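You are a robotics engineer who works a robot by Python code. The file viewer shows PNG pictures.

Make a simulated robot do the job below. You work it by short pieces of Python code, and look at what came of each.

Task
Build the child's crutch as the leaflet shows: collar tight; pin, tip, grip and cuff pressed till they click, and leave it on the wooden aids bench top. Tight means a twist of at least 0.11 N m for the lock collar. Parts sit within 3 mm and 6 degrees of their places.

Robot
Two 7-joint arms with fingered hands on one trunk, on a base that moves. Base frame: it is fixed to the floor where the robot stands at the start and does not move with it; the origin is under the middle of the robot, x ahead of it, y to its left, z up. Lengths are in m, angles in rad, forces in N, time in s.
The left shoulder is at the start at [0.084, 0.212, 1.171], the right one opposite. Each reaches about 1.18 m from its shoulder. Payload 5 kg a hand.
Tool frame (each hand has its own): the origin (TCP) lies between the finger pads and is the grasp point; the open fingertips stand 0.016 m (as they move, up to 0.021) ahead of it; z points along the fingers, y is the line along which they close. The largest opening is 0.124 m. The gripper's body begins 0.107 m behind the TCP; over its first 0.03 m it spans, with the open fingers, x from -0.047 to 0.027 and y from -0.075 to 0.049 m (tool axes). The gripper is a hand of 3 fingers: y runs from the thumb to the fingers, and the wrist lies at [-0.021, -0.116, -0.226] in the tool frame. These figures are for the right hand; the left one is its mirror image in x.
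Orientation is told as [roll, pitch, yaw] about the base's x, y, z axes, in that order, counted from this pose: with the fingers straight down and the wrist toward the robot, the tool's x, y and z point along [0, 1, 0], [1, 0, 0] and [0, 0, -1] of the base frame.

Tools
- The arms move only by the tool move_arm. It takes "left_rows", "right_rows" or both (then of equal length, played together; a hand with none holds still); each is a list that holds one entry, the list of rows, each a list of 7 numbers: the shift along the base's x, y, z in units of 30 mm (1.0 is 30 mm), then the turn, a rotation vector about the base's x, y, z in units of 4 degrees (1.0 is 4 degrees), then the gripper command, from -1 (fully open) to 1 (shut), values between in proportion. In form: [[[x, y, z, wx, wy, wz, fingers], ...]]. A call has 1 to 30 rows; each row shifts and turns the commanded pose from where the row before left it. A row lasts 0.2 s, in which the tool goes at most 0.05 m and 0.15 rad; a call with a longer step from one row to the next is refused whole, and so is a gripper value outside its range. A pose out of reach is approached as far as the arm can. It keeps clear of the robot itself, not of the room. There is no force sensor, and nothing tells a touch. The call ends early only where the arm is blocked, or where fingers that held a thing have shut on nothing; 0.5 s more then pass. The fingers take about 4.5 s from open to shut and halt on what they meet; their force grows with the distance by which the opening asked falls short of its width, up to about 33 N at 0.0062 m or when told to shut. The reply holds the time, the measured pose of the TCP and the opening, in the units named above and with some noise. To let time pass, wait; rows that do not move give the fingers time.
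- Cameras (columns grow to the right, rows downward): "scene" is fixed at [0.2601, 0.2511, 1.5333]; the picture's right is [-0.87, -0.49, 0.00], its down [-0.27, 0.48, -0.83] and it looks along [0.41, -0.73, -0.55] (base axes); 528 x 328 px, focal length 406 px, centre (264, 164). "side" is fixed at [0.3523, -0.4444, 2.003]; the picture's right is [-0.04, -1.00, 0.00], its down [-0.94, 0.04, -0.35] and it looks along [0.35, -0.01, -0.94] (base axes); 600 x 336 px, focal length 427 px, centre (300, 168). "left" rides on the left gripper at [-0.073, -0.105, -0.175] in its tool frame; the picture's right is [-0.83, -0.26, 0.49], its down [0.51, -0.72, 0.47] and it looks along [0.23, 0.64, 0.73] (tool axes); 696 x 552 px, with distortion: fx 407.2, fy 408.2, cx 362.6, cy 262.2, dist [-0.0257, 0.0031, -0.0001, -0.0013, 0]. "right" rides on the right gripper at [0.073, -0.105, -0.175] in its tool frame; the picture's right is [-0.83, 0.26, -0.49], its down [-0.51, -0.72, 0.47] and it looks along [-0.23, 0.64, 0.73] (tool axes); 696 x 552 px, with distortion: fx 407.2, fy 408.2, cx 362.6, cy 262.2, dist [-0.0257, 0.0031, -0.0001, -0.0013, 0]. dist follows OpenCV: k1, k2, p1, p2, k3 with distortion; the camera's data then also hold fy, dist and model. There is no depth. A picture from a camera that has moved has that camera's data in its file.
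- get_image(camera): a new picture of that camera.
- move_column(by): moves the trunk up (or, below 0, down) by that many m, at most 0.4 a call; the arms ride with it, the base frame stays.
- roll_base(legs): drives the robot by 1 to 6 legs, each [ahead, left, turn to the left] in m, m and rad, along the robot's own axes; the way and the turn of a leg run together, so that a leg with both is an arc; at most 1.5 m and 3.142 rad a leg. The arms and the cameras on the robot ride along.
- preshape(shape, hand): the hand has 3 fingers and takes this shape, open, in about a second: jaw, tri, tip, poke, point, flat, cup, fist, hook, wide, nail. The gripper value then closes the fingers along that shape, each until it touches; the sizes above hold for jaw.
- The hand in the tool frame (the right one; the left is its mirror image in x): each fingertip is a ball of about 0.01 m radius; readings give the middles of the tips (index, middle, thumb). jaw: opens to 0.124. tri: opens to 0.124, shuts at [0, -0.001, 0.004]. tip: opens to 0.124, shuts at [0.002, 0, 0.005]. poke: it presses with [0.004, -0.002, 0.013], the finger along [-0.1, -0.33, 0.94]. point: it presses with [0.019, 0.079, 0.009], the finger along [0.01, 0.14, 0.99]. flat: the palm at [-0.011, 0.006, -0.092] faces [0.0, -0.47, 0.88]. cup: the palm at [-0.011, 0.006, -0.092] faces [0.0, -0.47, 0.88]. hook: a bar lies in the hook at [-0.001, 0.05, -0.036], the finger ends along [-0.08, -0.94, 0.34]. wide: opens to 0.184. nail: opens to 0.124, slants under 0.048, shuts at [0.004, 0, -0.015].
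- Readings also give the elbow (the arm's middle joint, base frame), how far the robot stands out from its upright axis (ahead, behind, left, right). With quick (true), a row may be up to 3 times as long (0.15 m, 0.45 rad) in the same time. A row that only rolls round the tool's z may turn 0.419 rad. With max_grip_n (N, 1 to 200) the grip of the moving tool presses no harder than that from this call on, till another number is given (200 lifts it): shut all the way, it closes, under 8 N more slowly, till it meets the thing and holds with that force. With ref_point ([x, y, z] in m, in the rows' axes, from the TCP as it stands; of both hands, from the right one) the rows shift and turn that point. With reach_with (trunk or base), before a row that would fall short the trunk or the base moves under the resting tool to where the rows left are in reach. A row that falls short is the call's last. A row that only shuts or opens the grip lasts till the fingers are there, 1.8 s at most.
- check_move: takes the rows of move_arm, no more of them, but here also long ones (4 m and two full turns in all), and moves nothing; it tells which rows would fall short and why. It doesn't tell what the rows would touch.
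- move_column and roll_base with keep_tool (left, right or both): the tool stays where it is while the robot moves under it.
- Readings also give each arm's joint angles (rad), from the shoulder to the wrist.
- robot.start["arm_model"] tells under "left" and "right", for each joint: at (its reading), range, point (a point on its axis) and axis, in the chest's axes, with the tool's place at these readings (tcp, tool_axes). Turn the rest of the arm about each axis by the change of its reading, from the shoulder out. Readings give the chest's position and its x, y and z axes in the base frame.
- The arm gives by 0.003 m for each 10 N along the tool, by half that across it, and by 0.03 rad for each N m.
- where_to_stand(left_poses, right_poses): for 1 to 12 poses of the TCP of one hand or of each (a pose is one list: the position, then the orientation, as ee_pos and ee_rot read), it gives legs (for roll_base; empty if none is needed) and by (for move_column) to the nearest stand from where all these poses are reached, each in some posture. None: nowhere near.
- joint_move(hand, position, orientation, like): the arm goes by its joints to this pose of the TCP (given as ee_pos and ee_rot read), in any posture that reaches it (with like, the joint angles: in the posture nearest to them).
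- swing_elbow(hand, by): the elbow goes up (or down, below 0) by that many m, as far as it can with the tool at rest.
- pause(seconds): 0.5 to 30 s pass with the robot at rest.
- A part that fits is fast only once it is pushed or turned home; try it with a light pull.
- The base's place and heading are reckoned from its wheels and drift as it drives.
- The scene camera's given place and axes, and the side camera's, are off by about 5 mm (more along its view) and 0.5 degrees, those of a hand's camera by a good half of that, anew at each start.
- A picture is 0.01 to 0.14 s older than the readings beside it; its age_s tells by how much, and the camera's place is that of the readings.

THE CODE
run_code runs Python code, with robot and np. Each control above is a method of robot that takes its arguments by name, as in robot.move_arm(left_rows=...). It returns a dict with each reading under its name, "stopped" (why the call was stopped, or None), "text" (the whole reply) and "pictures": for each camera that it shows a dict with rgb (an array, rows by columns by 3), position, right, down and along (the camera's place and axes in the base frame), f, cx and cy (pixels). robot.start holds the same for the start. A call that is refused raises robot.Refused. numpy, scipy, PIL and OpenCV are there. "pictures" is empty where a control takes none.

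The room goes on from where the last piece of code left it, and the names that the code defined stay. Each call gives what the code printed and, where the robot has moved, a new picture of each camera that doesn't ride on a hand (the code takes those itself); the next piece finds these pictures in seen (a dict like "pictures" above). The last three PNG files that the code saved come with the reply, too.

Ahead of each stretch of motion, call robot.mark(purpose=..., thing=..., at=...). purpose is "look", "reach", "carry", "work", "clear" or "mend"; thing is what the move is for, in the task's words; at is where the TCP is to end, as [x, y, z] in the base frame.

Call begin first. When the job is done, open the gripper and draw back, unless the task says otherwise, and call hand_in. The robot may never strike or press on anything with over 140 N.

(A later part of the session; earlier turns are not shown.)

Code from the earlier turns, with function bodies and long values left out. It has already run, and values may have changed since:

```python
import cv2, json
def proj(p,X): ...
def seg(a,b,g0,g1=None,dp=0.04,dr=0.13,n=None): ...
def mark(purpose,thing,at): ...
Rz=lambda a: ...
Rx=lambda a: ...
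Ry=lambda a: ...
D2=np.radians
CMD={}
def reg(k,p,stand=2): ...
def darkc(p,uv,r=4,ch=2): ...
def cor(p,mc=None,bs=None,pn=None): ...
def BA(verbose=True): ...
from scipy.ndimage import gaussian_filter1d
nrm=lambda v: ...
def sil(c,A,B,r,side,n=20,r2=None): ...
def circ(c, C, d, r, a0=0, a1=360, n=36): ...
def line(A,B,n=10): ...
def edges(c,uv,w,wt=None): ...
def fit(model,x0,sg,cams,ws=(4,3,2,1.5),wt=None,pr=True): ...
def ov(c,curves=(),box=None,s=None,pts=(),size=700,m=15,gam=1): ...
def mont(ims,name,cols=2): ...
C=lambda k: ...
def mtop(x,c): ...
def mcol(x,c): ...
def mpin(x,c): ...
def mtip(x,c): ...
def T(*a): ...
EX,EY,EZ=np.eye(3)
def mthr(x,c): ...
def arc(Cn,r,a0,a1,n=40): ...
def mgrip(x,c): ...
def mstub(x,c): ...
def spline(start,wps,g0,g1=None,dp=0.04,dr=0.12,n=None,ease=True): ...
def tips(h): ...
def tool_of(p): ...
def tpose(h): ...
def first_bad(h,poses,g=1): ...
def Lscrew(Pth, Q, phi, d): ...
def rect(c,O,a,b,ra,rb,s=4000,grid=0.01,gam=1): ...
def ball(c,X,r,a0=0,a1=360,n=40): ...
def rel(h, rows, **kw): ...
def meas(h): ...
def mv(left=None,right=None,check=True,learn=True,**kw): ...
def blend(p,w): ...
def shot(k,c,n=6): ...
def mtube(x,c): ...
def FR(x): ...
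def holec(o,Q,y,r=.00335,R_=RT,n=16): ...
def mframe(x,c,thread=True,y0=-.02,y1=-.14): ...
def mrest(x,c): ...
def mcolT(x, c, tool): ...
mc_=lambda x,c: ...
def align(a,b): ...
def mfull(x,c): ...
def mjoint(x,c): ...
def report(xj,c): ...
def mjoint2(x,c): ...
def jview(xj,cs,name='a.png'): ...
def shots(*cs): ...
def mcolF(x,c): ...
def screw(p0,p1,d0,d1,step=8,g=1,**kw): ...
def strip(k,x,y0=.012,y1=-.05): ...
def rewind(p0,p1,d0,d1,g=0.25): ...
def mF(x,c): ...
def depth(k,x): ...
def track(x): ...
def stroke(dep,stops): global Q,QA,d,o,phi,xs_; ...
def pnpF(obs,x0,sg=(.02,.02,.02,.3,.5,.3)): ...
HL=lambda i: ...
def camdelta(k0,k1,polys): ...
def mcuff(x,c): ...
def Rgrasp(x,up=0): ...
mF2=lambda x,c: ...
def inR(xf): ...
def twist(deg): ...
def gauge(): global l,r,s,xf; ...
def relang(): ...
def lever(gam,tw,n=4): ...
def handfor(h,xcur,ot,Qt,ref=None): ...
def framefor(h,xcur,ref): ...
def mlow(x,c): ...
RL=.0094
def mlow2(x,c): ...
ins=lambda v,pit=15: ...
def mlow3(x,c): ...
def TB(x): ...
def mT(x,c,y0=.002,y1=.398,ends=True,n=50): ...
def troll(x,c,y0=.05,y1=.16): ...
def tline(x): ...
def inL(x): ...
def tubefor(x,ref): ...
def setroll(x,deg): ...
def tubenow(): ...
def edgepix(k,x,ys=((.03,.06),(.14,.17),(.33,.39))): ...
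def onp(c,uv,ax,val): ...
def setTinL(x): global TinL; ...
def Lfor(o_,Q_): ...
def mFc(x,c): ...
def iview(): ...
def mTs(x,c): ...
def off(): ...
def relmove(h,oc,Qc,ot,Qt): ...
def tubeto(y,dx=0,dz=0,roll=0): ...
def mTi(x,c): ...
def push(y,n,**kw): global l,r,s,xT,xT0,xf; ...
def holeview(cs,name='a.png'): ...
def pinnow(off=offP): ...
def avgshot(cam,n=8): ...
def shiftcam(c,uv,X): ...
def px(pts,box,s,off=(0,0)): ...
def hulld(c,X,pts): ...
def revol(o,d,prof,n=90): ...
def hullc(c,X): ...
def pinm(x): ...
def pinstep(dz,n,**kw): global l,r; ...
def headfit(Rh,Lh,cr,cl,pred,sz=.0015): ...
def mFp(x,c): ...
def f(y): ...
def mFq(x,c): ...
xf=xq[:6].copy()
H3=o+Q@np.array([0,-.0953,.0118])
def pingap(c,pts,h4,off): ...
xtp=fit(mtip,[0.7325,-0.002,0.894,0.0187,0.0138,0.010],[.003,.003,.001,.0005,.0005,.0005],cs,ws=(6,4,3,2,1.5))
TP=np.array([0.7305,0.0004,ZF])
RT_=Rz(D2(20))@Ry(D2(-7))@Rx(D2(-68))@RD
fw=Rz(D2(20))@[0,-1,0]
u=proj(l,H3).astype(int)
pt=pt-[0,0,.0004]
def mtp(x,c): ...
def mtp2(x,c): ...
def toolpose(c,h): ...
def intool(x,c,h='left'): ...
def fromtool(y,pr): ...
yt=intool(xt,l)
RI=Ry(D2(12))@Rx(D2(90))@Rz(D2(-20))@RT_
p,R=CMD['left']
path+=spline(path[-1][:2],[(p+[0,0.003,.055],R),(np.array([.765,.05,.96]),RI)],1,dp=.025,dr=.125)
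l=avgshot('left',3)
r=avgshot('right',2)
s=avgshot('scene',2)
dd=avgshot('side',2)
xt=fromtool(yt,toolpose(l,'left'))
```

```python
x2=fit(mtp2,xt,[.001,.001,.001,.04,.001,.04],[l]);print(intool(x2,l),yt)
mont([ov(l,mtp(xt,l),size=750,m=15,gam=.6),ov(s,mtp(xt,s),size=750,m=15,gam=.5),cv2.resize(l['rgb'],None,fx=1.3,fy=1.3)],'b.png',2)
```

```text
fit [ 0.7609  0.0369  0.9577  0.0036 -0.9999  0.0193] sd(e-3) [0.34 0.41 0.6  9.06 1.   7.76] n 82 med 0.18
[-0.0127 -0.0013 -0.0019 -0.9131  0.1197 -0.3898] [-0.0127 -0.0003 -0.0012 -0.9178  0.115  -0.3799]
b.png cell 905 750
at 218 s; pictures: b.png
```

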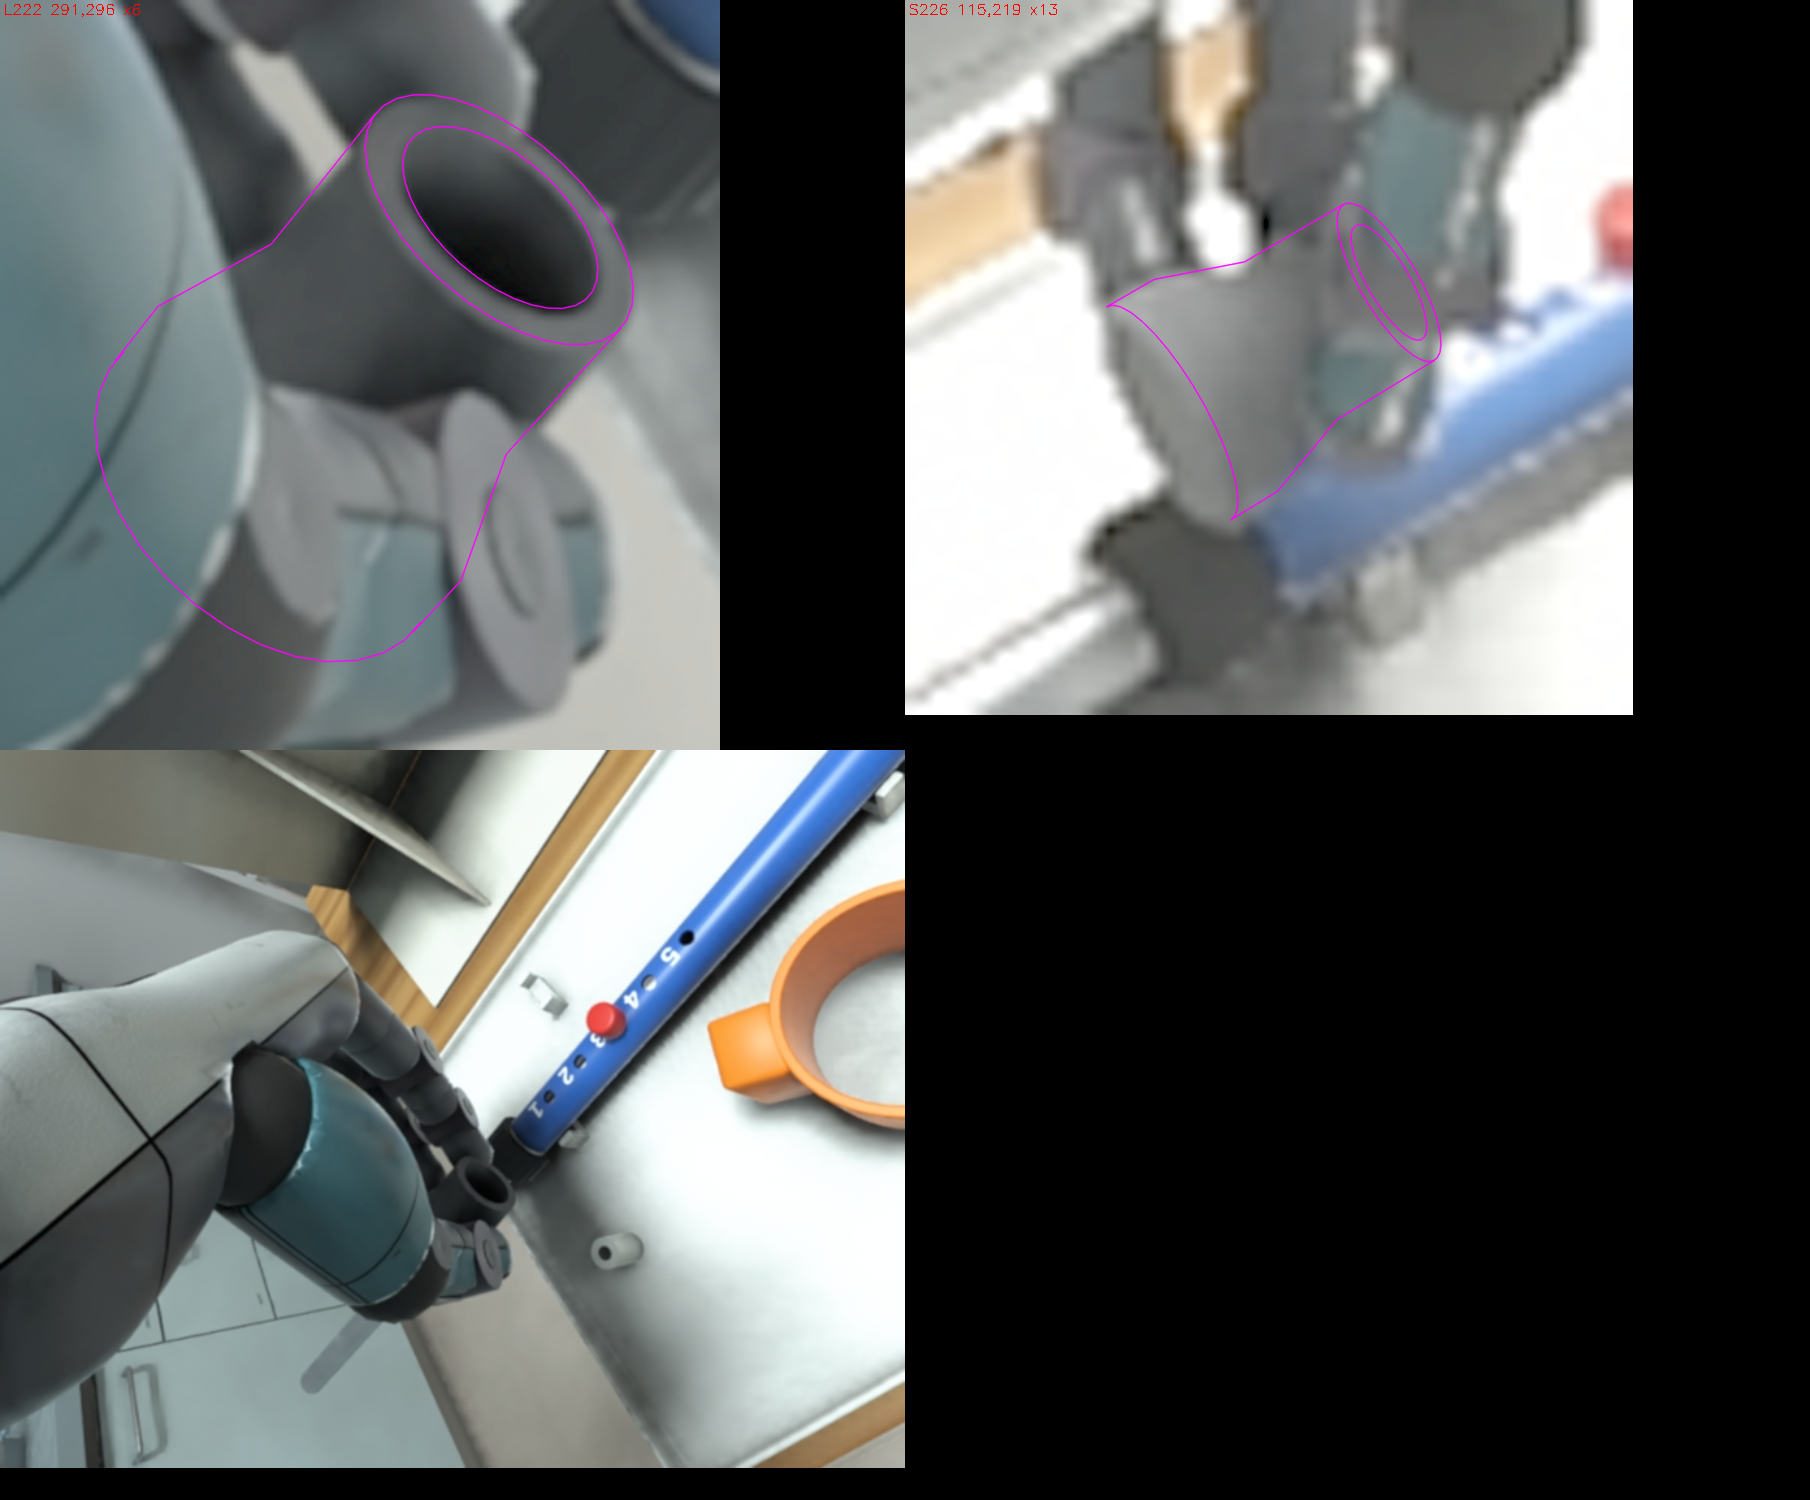

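```python
lA=l;yt=(yt+intool(x2,l))/2
o,Q=FR(xf);TE=o+Q@np.array([0,0.2747,0]);TE[2]=.8755;print(TE,Q[:,1])
def mend(x,c,L0=.004,L1=.10):
    o=x[:3];d=nrm([x[3],1,x[4]]);return [sil(c,o-d*L0,o-d*L1,x[5],s_,30) for s_ in(1,-1)]+[circ(c,o,d,x[5]-.001,*((-70,70) if (c['position']-o)@d<0 else (110,250)),14)]
xe=fit(mend,np.r_[TE,Q[0,1],-.005,RL],[.004,.003,.0015,.01,.005,.0001],[l,dd],ws=(5,3,2,1.5))
mont([ov(c,mend(xe,c),size=750,m=15,gam=.6) for c in (l,dd)],'a.png',2)
TE=xe[:3];da=nrm([xe[3],1,xe[4]])
RI2=align(RI@nrm(yt[3:]),-da)@RI
pi_=TE+da*.016-RI2@yt[:3];print(pi_)
assert np.linalg.norm(TE-[.807,.340,.8755])<.008
p,R=CMD['left']
mv(spline((p,R),[(pi_+[-.008,-.04,.06],RI2),(pi_+[0,.006,.022],RI2),(pi_,RI2)],1,dp=.032),None)
l=avgshot('left',5);dd=avgshot('side',4)
xt=fromtool(yt,toolpose(l,'left'))
mont([ov(c,mtp(xt,c)+mend(xe,c,L1=.05),size=950,m=15,gam=.6) for c in (l,dd)],'b.png',2)
```

```text
[0.8076 0.3405 0.8755] [ 0.0124  0.9999 -0.003 ]
fit [ 0.8101  0.3422  0.8741  0.0164 -0.0041  0.0094] sd(e-3) [0.54 1.56 0.91 4.   4.81 0.07] n 122 med 0.17
a.png cell 715 672
[0.8135 0.3703 0.877 ]
left err mm [-1.1  0.6  0.2] deg [0.12 0.11 0.23] w 0.0236 [[-0.0077, 0.0188, 0.0051], [0.015, 0.0213, 0.005], [-0.0003, -0.0241, 0.0039]]
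b.png cell 897 864
at 222 s; pictures: scene, side, a.png, b.png
```

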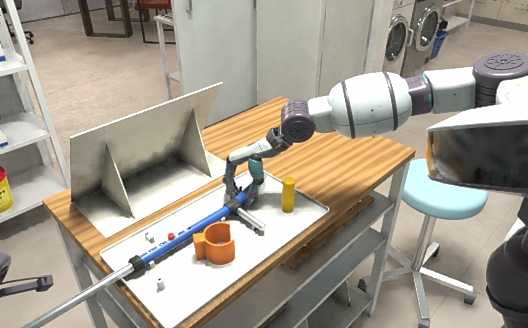

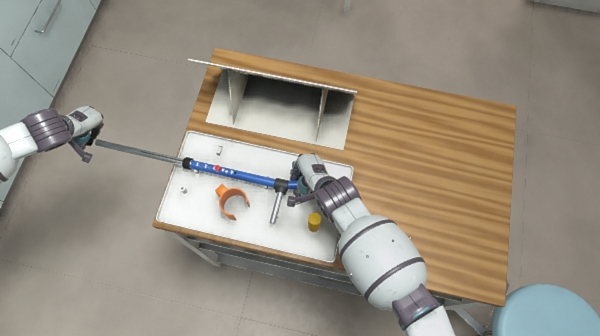

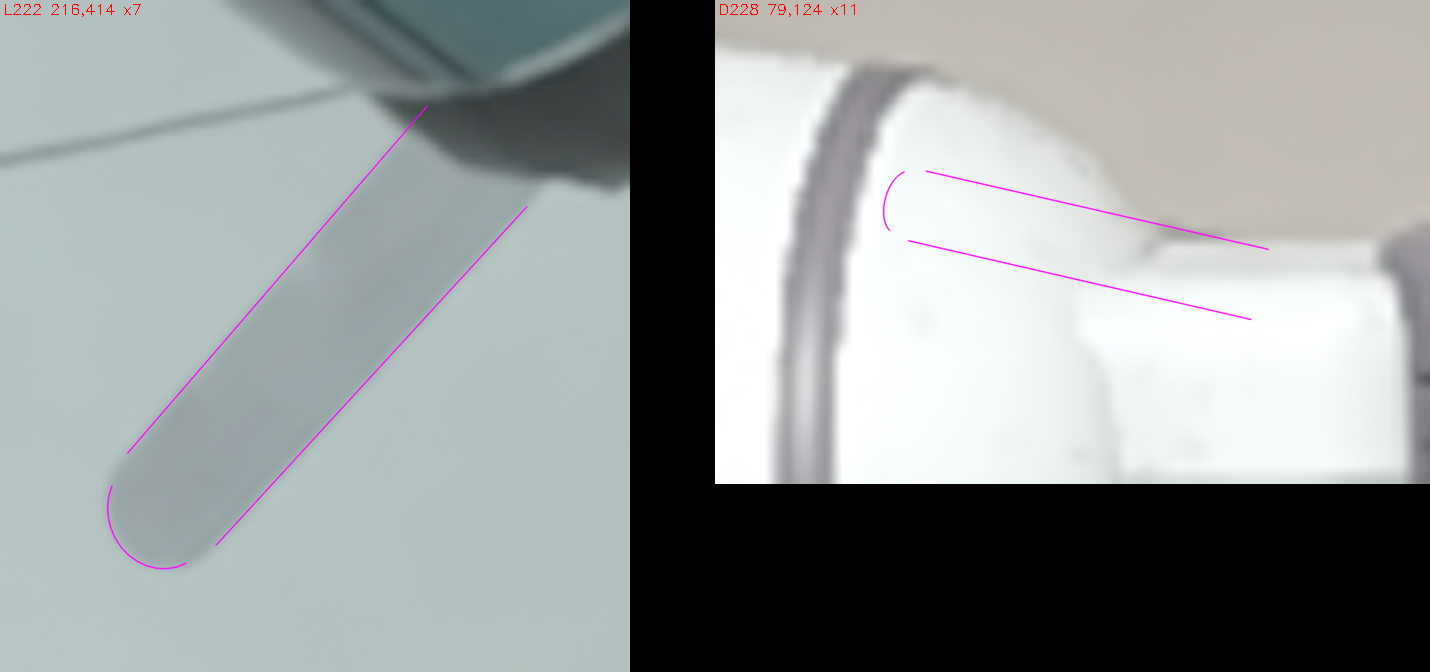

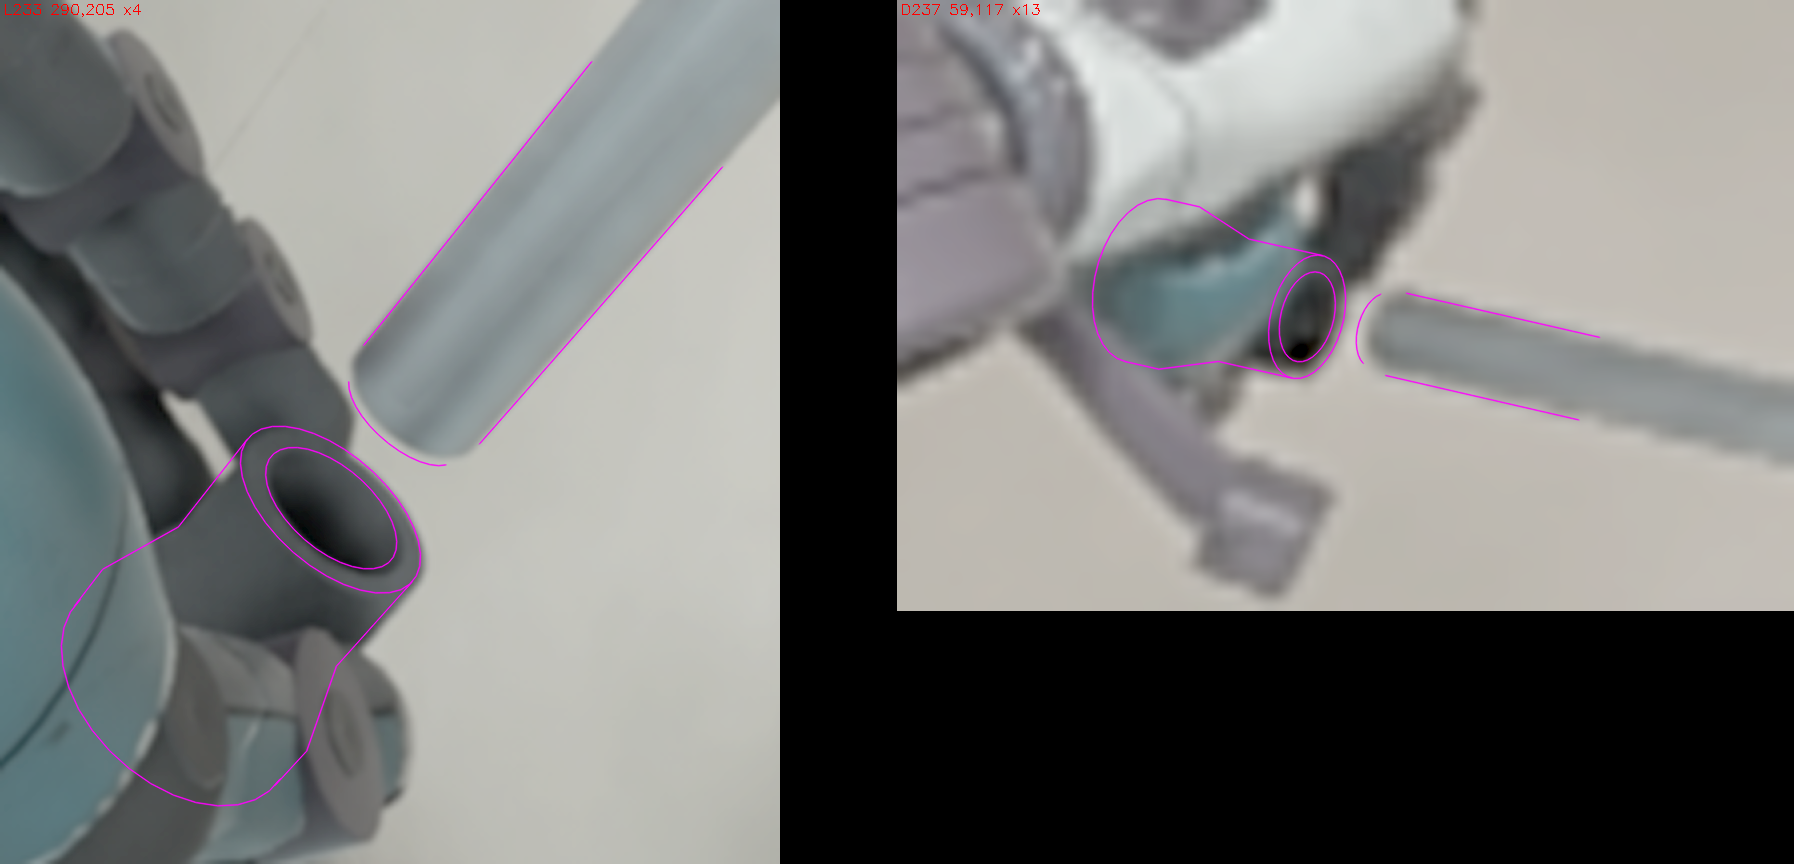

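```python
xe=fit(mend,xe,[.003,.003,.003,.01,.01,.0003],[l,lA,dd],ws=(5,3,2,1.5))
xt=fit(mtp2,xt,[.0007,.0007,.0007,.03,.001,.03],[l]);print(intool(xt,l),yt)
TE=xe[:3];da=nrm([xe[3],1,xe[4]]);e=xt[:3]-TE;print('gap',e@da,'lat',e-da*(e@da),'ang',np.degrees(nrm(xt[3:])+da))
c=C('L187')
mb=lambda x,c:[circ(c,[x[0],x[1],.8943],EZ,.0102,0,360,30),circ(c,[x[0],x[1],.8943-x[2]],EZ,.0102,130,230,14)]
xb=fit(mb,[xtp[0],xtp[1],.028],[.002,.002,.005],[c],ws=(5,3,2))
mont([ov(l,mtp(xt,l)+mend(xe,l,L1=.05),size=950,m=15,gam=.6),ov(c,mb(xb,c),gam=.5)],'b.png',2)
```

```text
fit [ 0.8098  0.3408  0.8748  0.0173 -0.0037  0.0094] sd(e-3) [0.22 0.27 0.37 4.28 7.45 0.05] n 219 med 0.16
fit [ 0.8087  0.3588  0.8744 -0.0194 -0.9999  0.0051] sd(e-3) [ 0.27  0.32  0.47 10.33  1.    8.66] n 73 med 0.17
[-0.013  -0.0017 -0.0016 -0.9158  0.1099 -0.3862] [-0.0127 -0.0008 -0.0015 -0.9155  0.1174 -0.3849]
gap 0.01795277147417483 lat [-0.0015  0.     -0.0004] ang [-0.1188  0.0025  0.0818]
fit [0.7307 0.001  0.029 ] sd(e-3) [0.12 0.13 0.49] n 47 med 0.24
b.png cell 784 876
at 222 s; pictures: b.png
```

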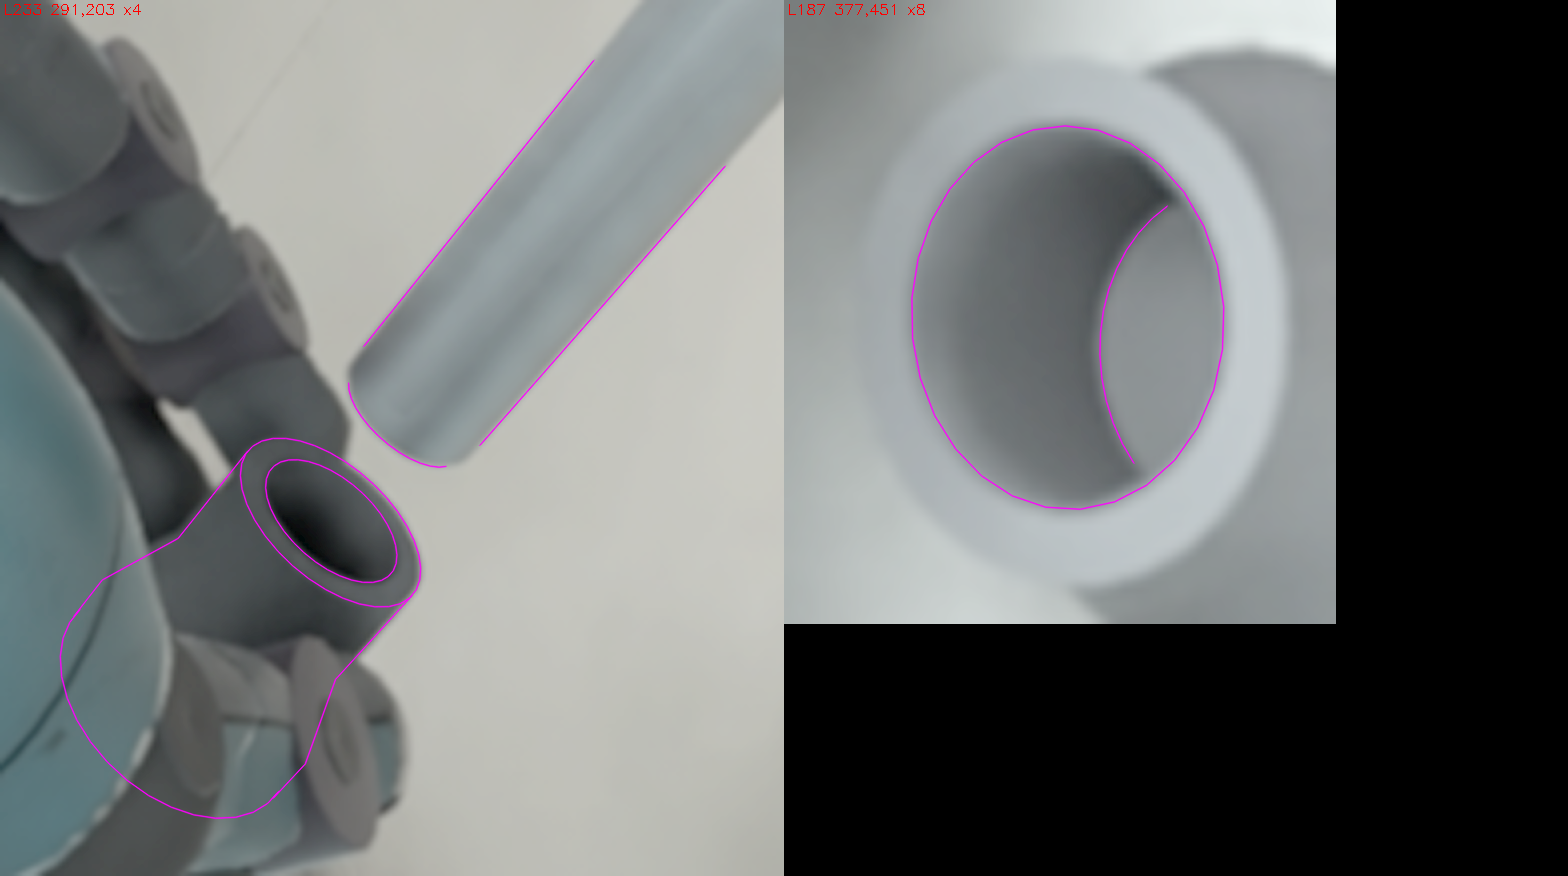

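```python
lB=l;yt=intool(xt,l);rT0=avgshot('right',3)
p,R=CMD['left'];pz=p-e   # TCP with the mouth at the tube's end
mark('work','tip',pz-da*.03)
mv([(pz+da*.010,R,1),(pz+da*.004,R,1),(pz+da*.001,R,1),(pz-da*.002,R,1),(pz-da*.005,R,1),(pz-da*.008,R,1)],None,learn=False)
def tipview():
    global l,r,dd,xt
    l=avgshot('left',4);r=avgshot('right',2);dd=avgshot('side',2)
    xt0=fromtool(yt,toolpose(l,'left'));xt=fit(mtp3,xt0,[.0007,.003,.0007,.02,.001,.02],[l],ws=(5,3,2,1.5));print('slip',(xt-xt0)[:3],'depth (fixed tube)',(TE-xt[:3])@da)
    mont([ov(l,mtp3(xt,l)+mend(xe,l,L1=.09)[:2],box=(280,150,520,400),s=3,gam=.6),cv2.resize(l['rgb'],None,fx=1.35,fy=1.35),cv2.resize(cv2.addWeighted(r['rgb'],.5,rT0['rgb'],.5,0),None,fx=1.35,fy=1.35)],'b.png',2)
def mtp3(x,c):
    o=x[:3];d=nrm(x[3:6]);return [circ(c,o,d,.0139,-120,120,30),circ(c,o,d,.0102,-70,70,16)]+[sil(c,o-d*.002,o-d*.013,.0139,s_,6) for s_ in (1,-1)]
tipview()
```

```text
left err mm [-0.4 -0.2  1.4] deg [0.08 0.05 0.12] w 0.0236 [[-0.0077, 0.0188, 0.0051], [0.015, 0.0213, 0.005], [-0.0003, -0.0241, 0.0039]]
fit [ 0.8098  0.3321  0.8766 -0.0159 -0.9998  0.0033] sd(e-3) [ 0.31  0.44  0.55 13.8   1.   15.41] n 34 med 0.23
slip [ 0.0012 -0.      0.0011] depth (fixed tube) 0.008724257462642614
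b.png cell 940 750
at 223 s; pictures: scene, side, b.png
```

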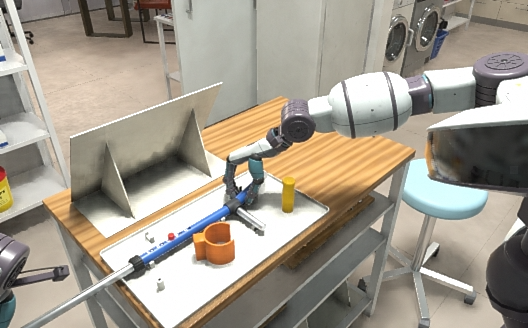

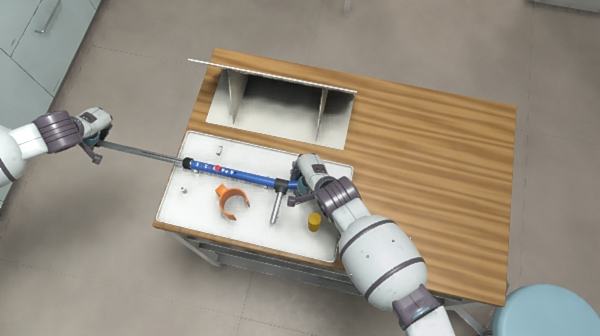

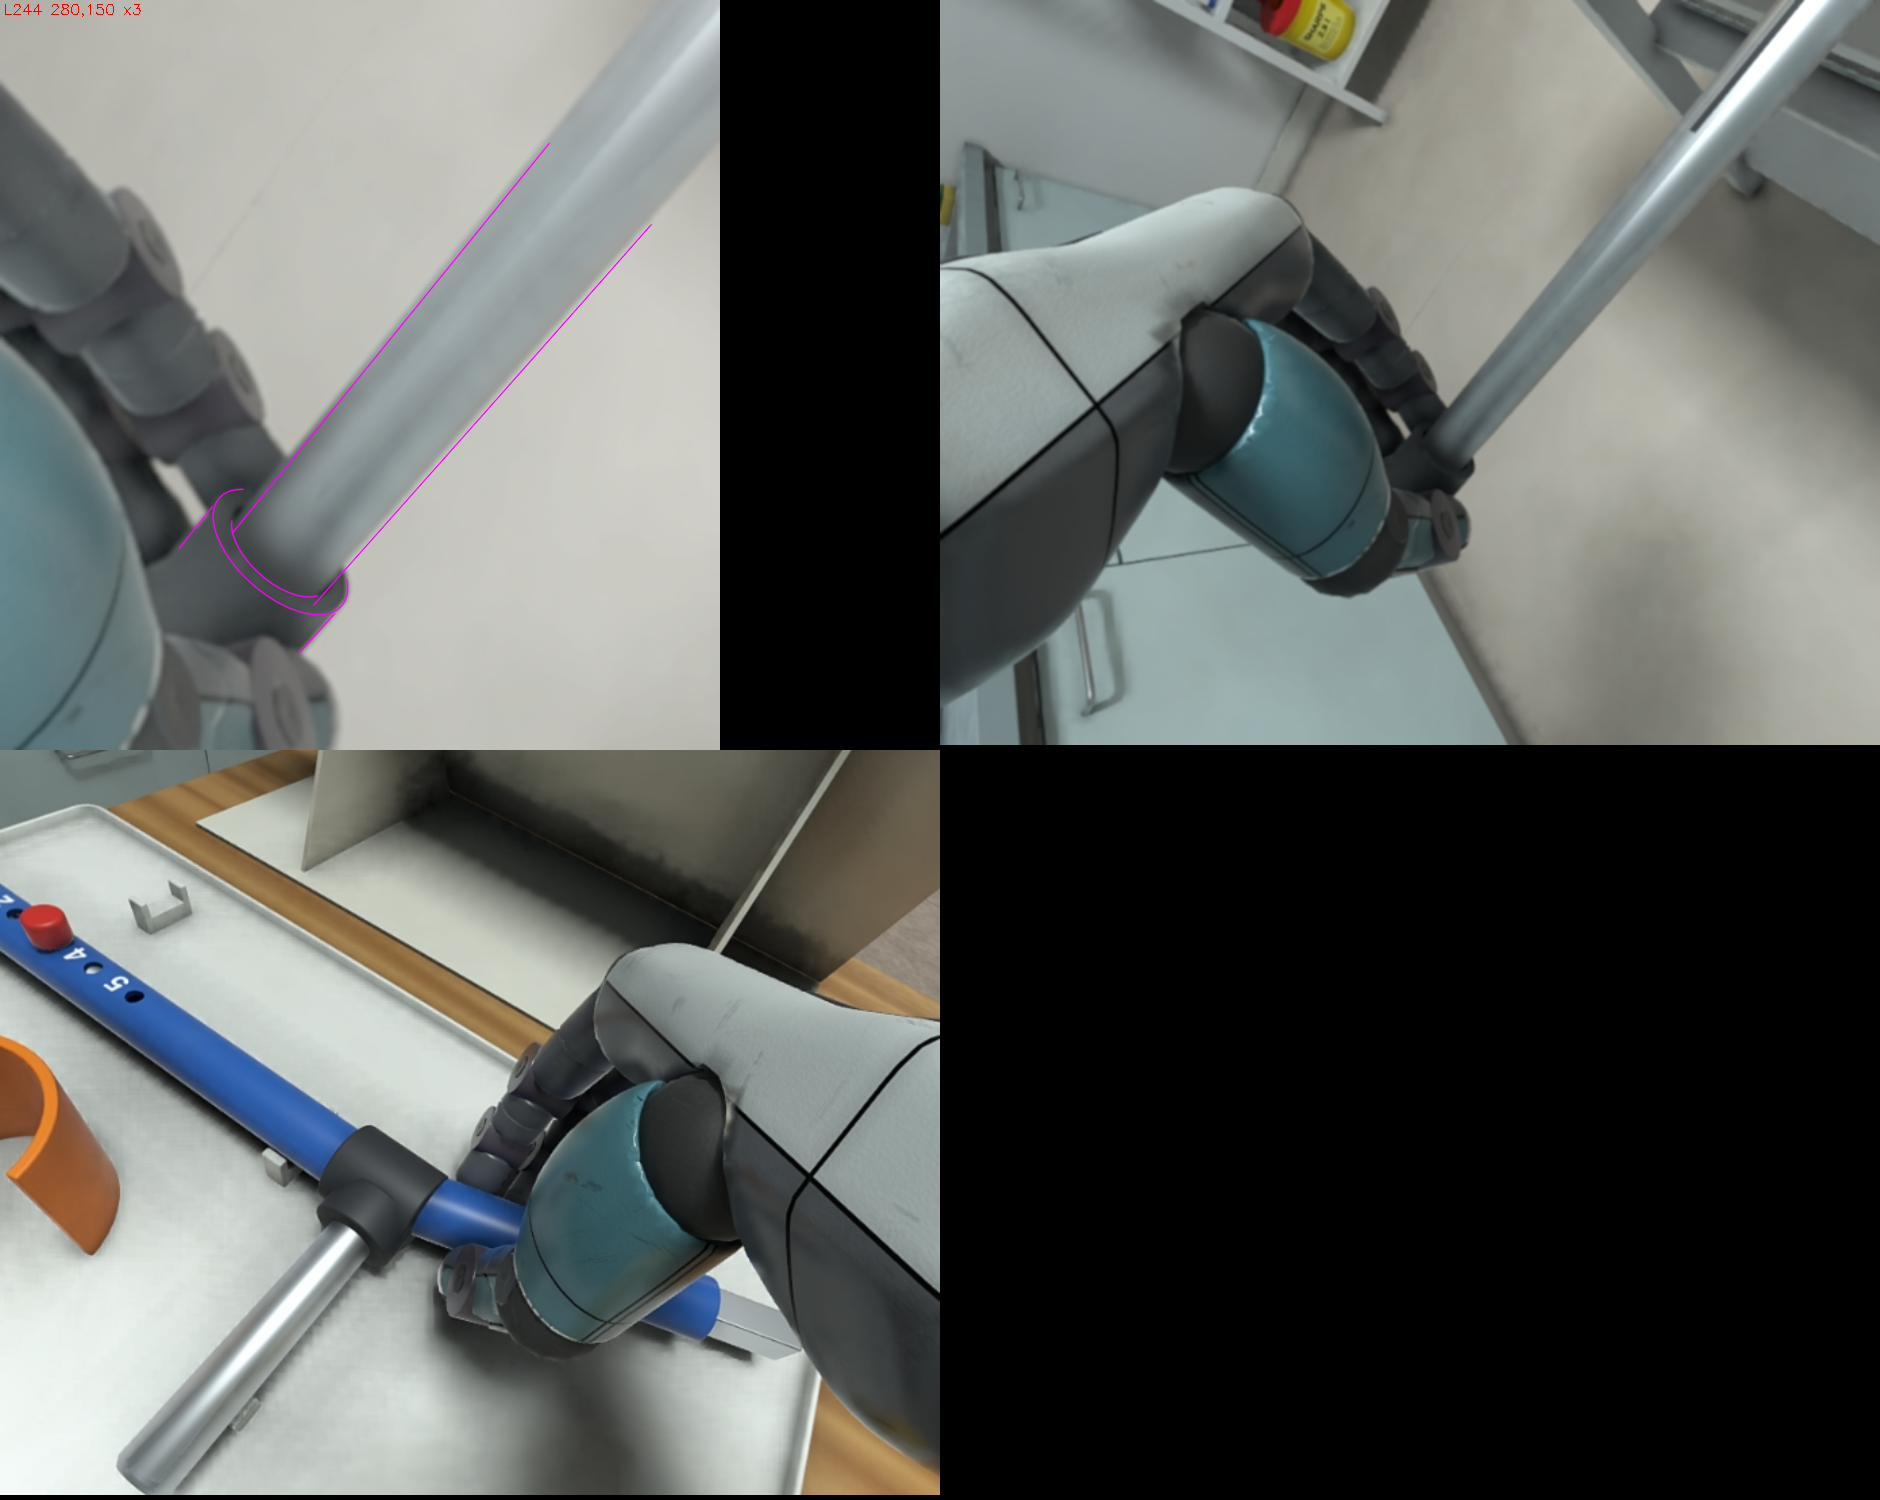

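```python
def lineend(c,show_=False):
    x=fit(lambda x,c:mend(x,c,.04,.2)[:2],xe,[.004,.00001,.002,.01,.003,.0001],[c],ws=(8,5,3,2),pr=False)
    o=x[:3];d=nrm([x[3],1,x[4]]);s_=np.arange(.11,.21,.0001);best=None
    for a in np.radians(np.arange(-15,15,1.)):
        X=o-s_[:,None]*d+.0096*np.array([np.sin(a),0,np.cos(a)]);uv=(proj(c,X)-.5).astype(np.float32)
        g=np.log(cv2.remap(c['rgb'].mean(2).astype(np.float32),uv[None,:,0],uv[None,:,1],cv2.INTER_CUBIC,borderMode=cv2.BORDER_REPLICATE)[0]+60)
        gd=gaussian_filter1d(g,6,order=1);i=gd.argmin()
        if best is None or gd[i]<best[0]: best=(gd[i],(o-s_[i]*d),np.degrees(a))
    return best[1],best[2]
LE0=lineend(lB);print(LE0,lineend(l));LEd=(TE-LE0[0])@da;print(LEd)
def tipdepth(): e=lineend(l);print('line end',e,'depth',LEd-(xt[:3]-e[0])@da)
tipdepth()
p,R=CMD['left']
mv(seg((p,R),(pz-da*.028-[0,0,.0008],R),1,n=6),[CMD['right']+(1,)],learn=False,max_grip_n=22)
tipview();tipdepth()
```

```text
(array([0.8071, 0.2018, 0.8758]), np.float64(-2.0)) (array([0.8075, 0.1998, 0.8764]), np.float64(-2.0))
0.13900449793635436
line end (array([0.8075, 0.1998, 0.8764]), np.float64(-2.0)) depth 0.006730333412301448
left err mm [ 0.4  1.  -0.4] deg [0.15 0.08 0.24] w 0.0229 [[-0.0088, 0.0196, 0.0052], [0.0147, 0.0214, 0.0046], [-0.0006, -0.0245, 0.0033]]
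right err mm [-0.2 -1.9 -0.5] deg [-0.23 -0.02 -0.17] w 0.0192 [[0.0088, 0.0183, 0.0054], [-0.0153, 0.0187, 0.005], [-0.0001, -0.0209, 0.0019]]
fit [ 0.8097  0.3141  0.8746 -0.0307 -0.9998 -0.0026] sd(e-3) [ 0.31  0.46  0.57 14.58  1.   14.95] n 35 med 0.2
slip [0.0007 0.0002 0.0006] depth (fixed tube) 0.026689097875203852
b.png cell 940 750
line end (array([0.8071, 0.1854, 0.8758]), np.float64(-2.0)) depth 0.010288397248803122
at 225 s; pictures: scene, side, b.png
```

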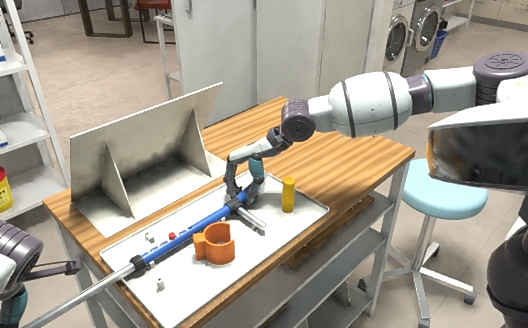

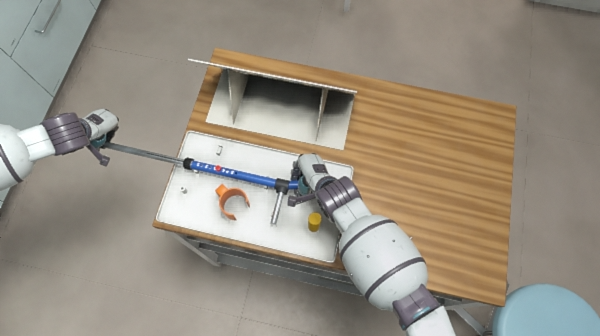

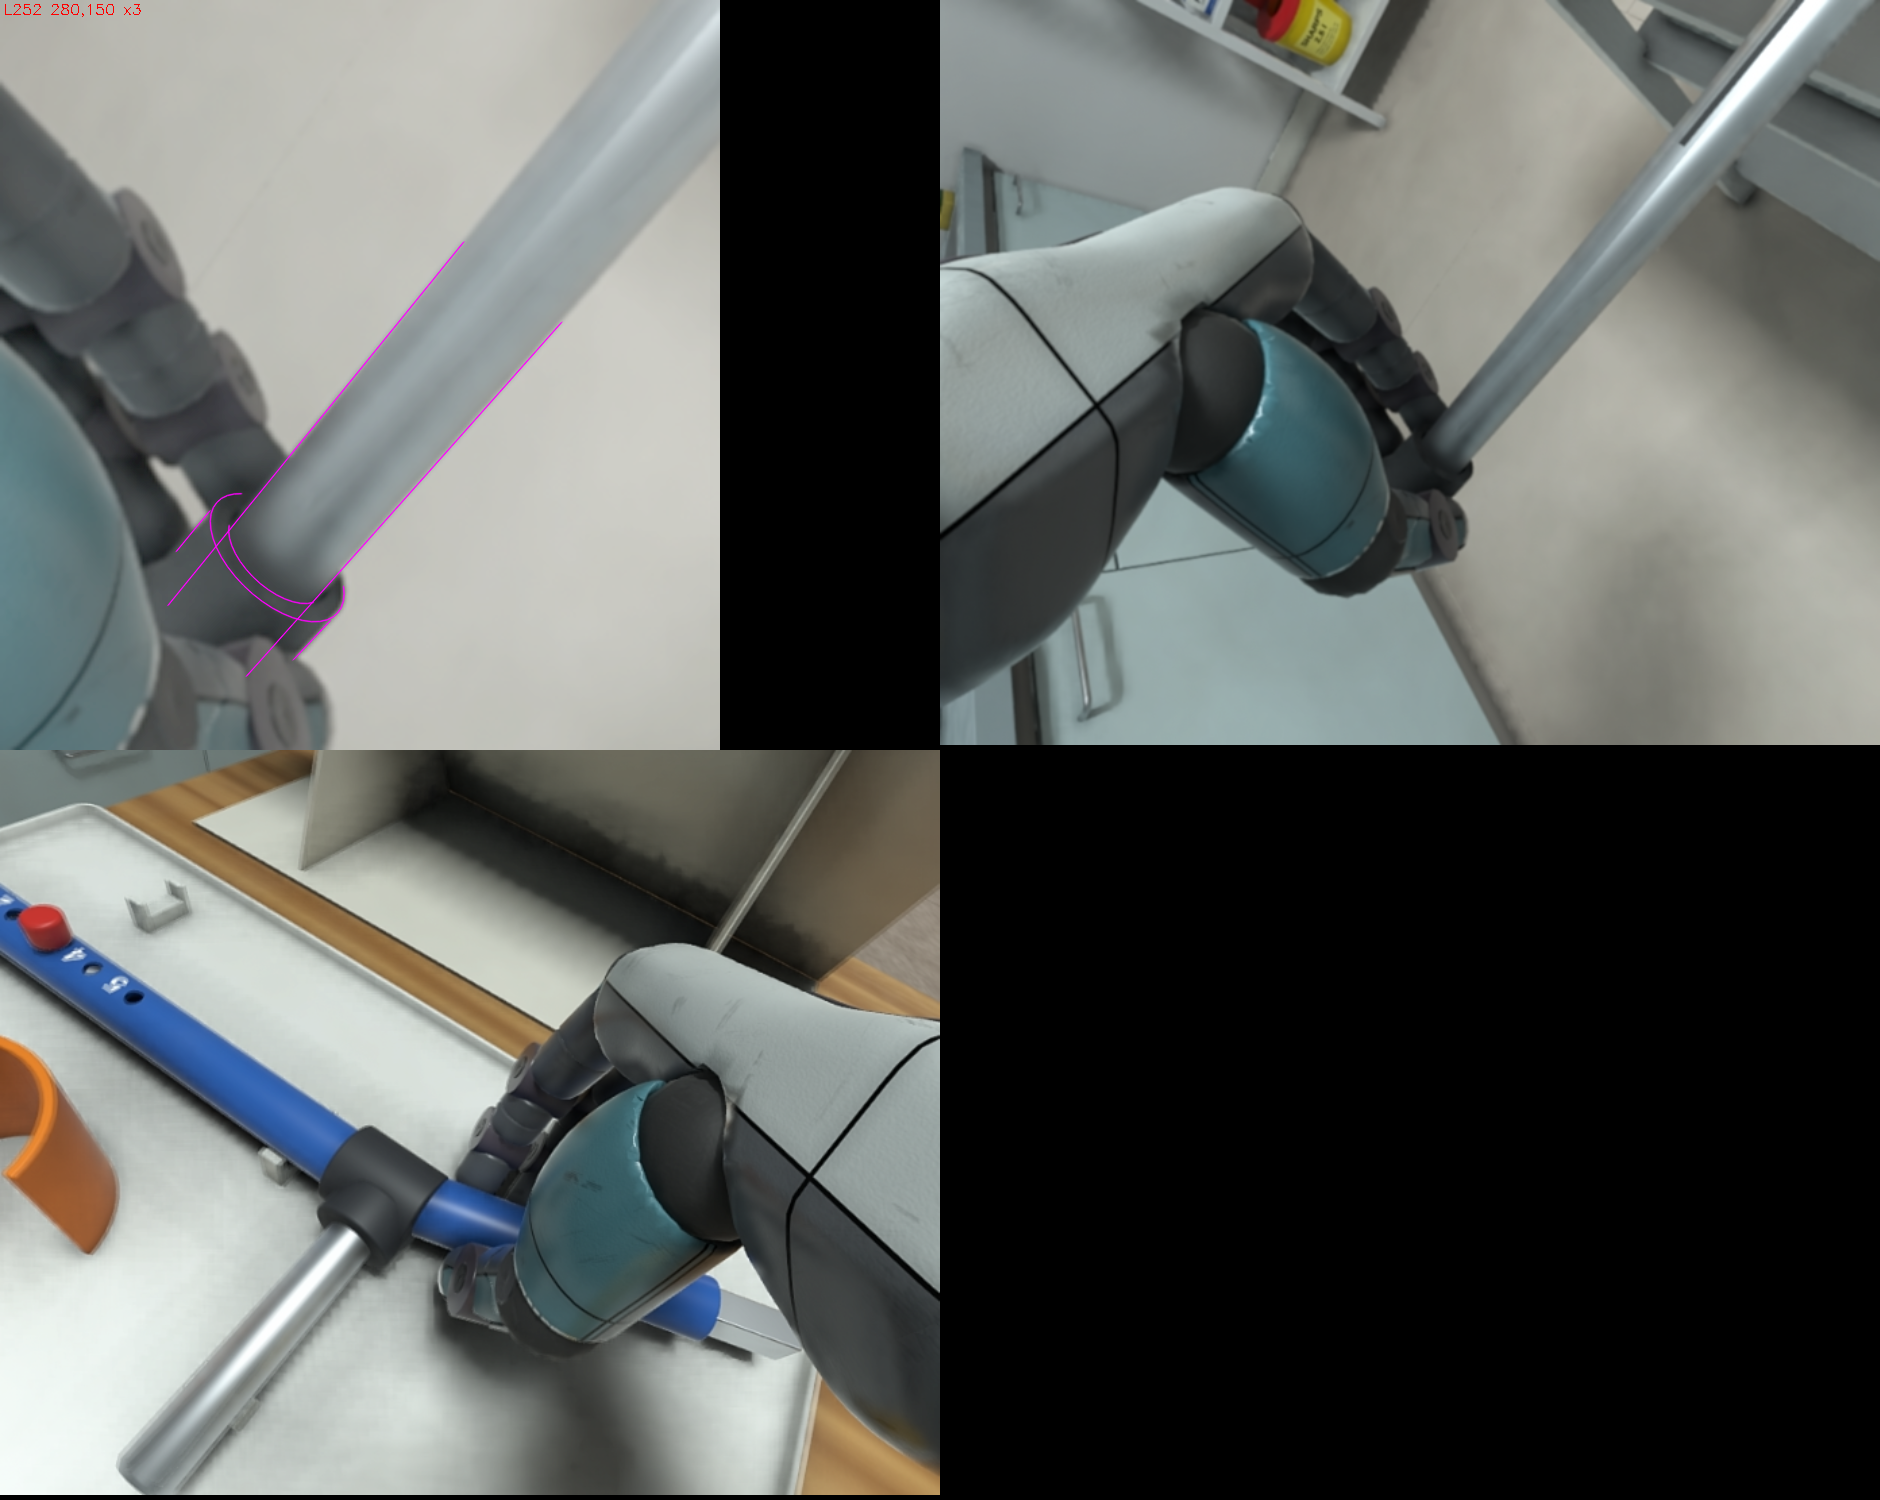

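```python
r=avgshot('right',4);dd=avgshot('side',6);s=avgshot('scene',4)
d0=C('D237');d1=C('D207')
mont([ov(rT0,box=(0,90,160,220),s=6,gam=.7),ov(r,box=(0,90,160,220),s=6,gam=.7),ov(d0,box=(75,110,235,190),s=6),ov(dd,box=(75,110,235,190),s=6)],'a.png')
mont([cv2.resize(c['rgb'],None,fx=1.4,fy=1.4) for c in (lB,C('L244'),l)],'b.png')
```

```text
a.png cell 960 780
b.png cell 974 773
at 225 s; pictures: a.png, b.png
```

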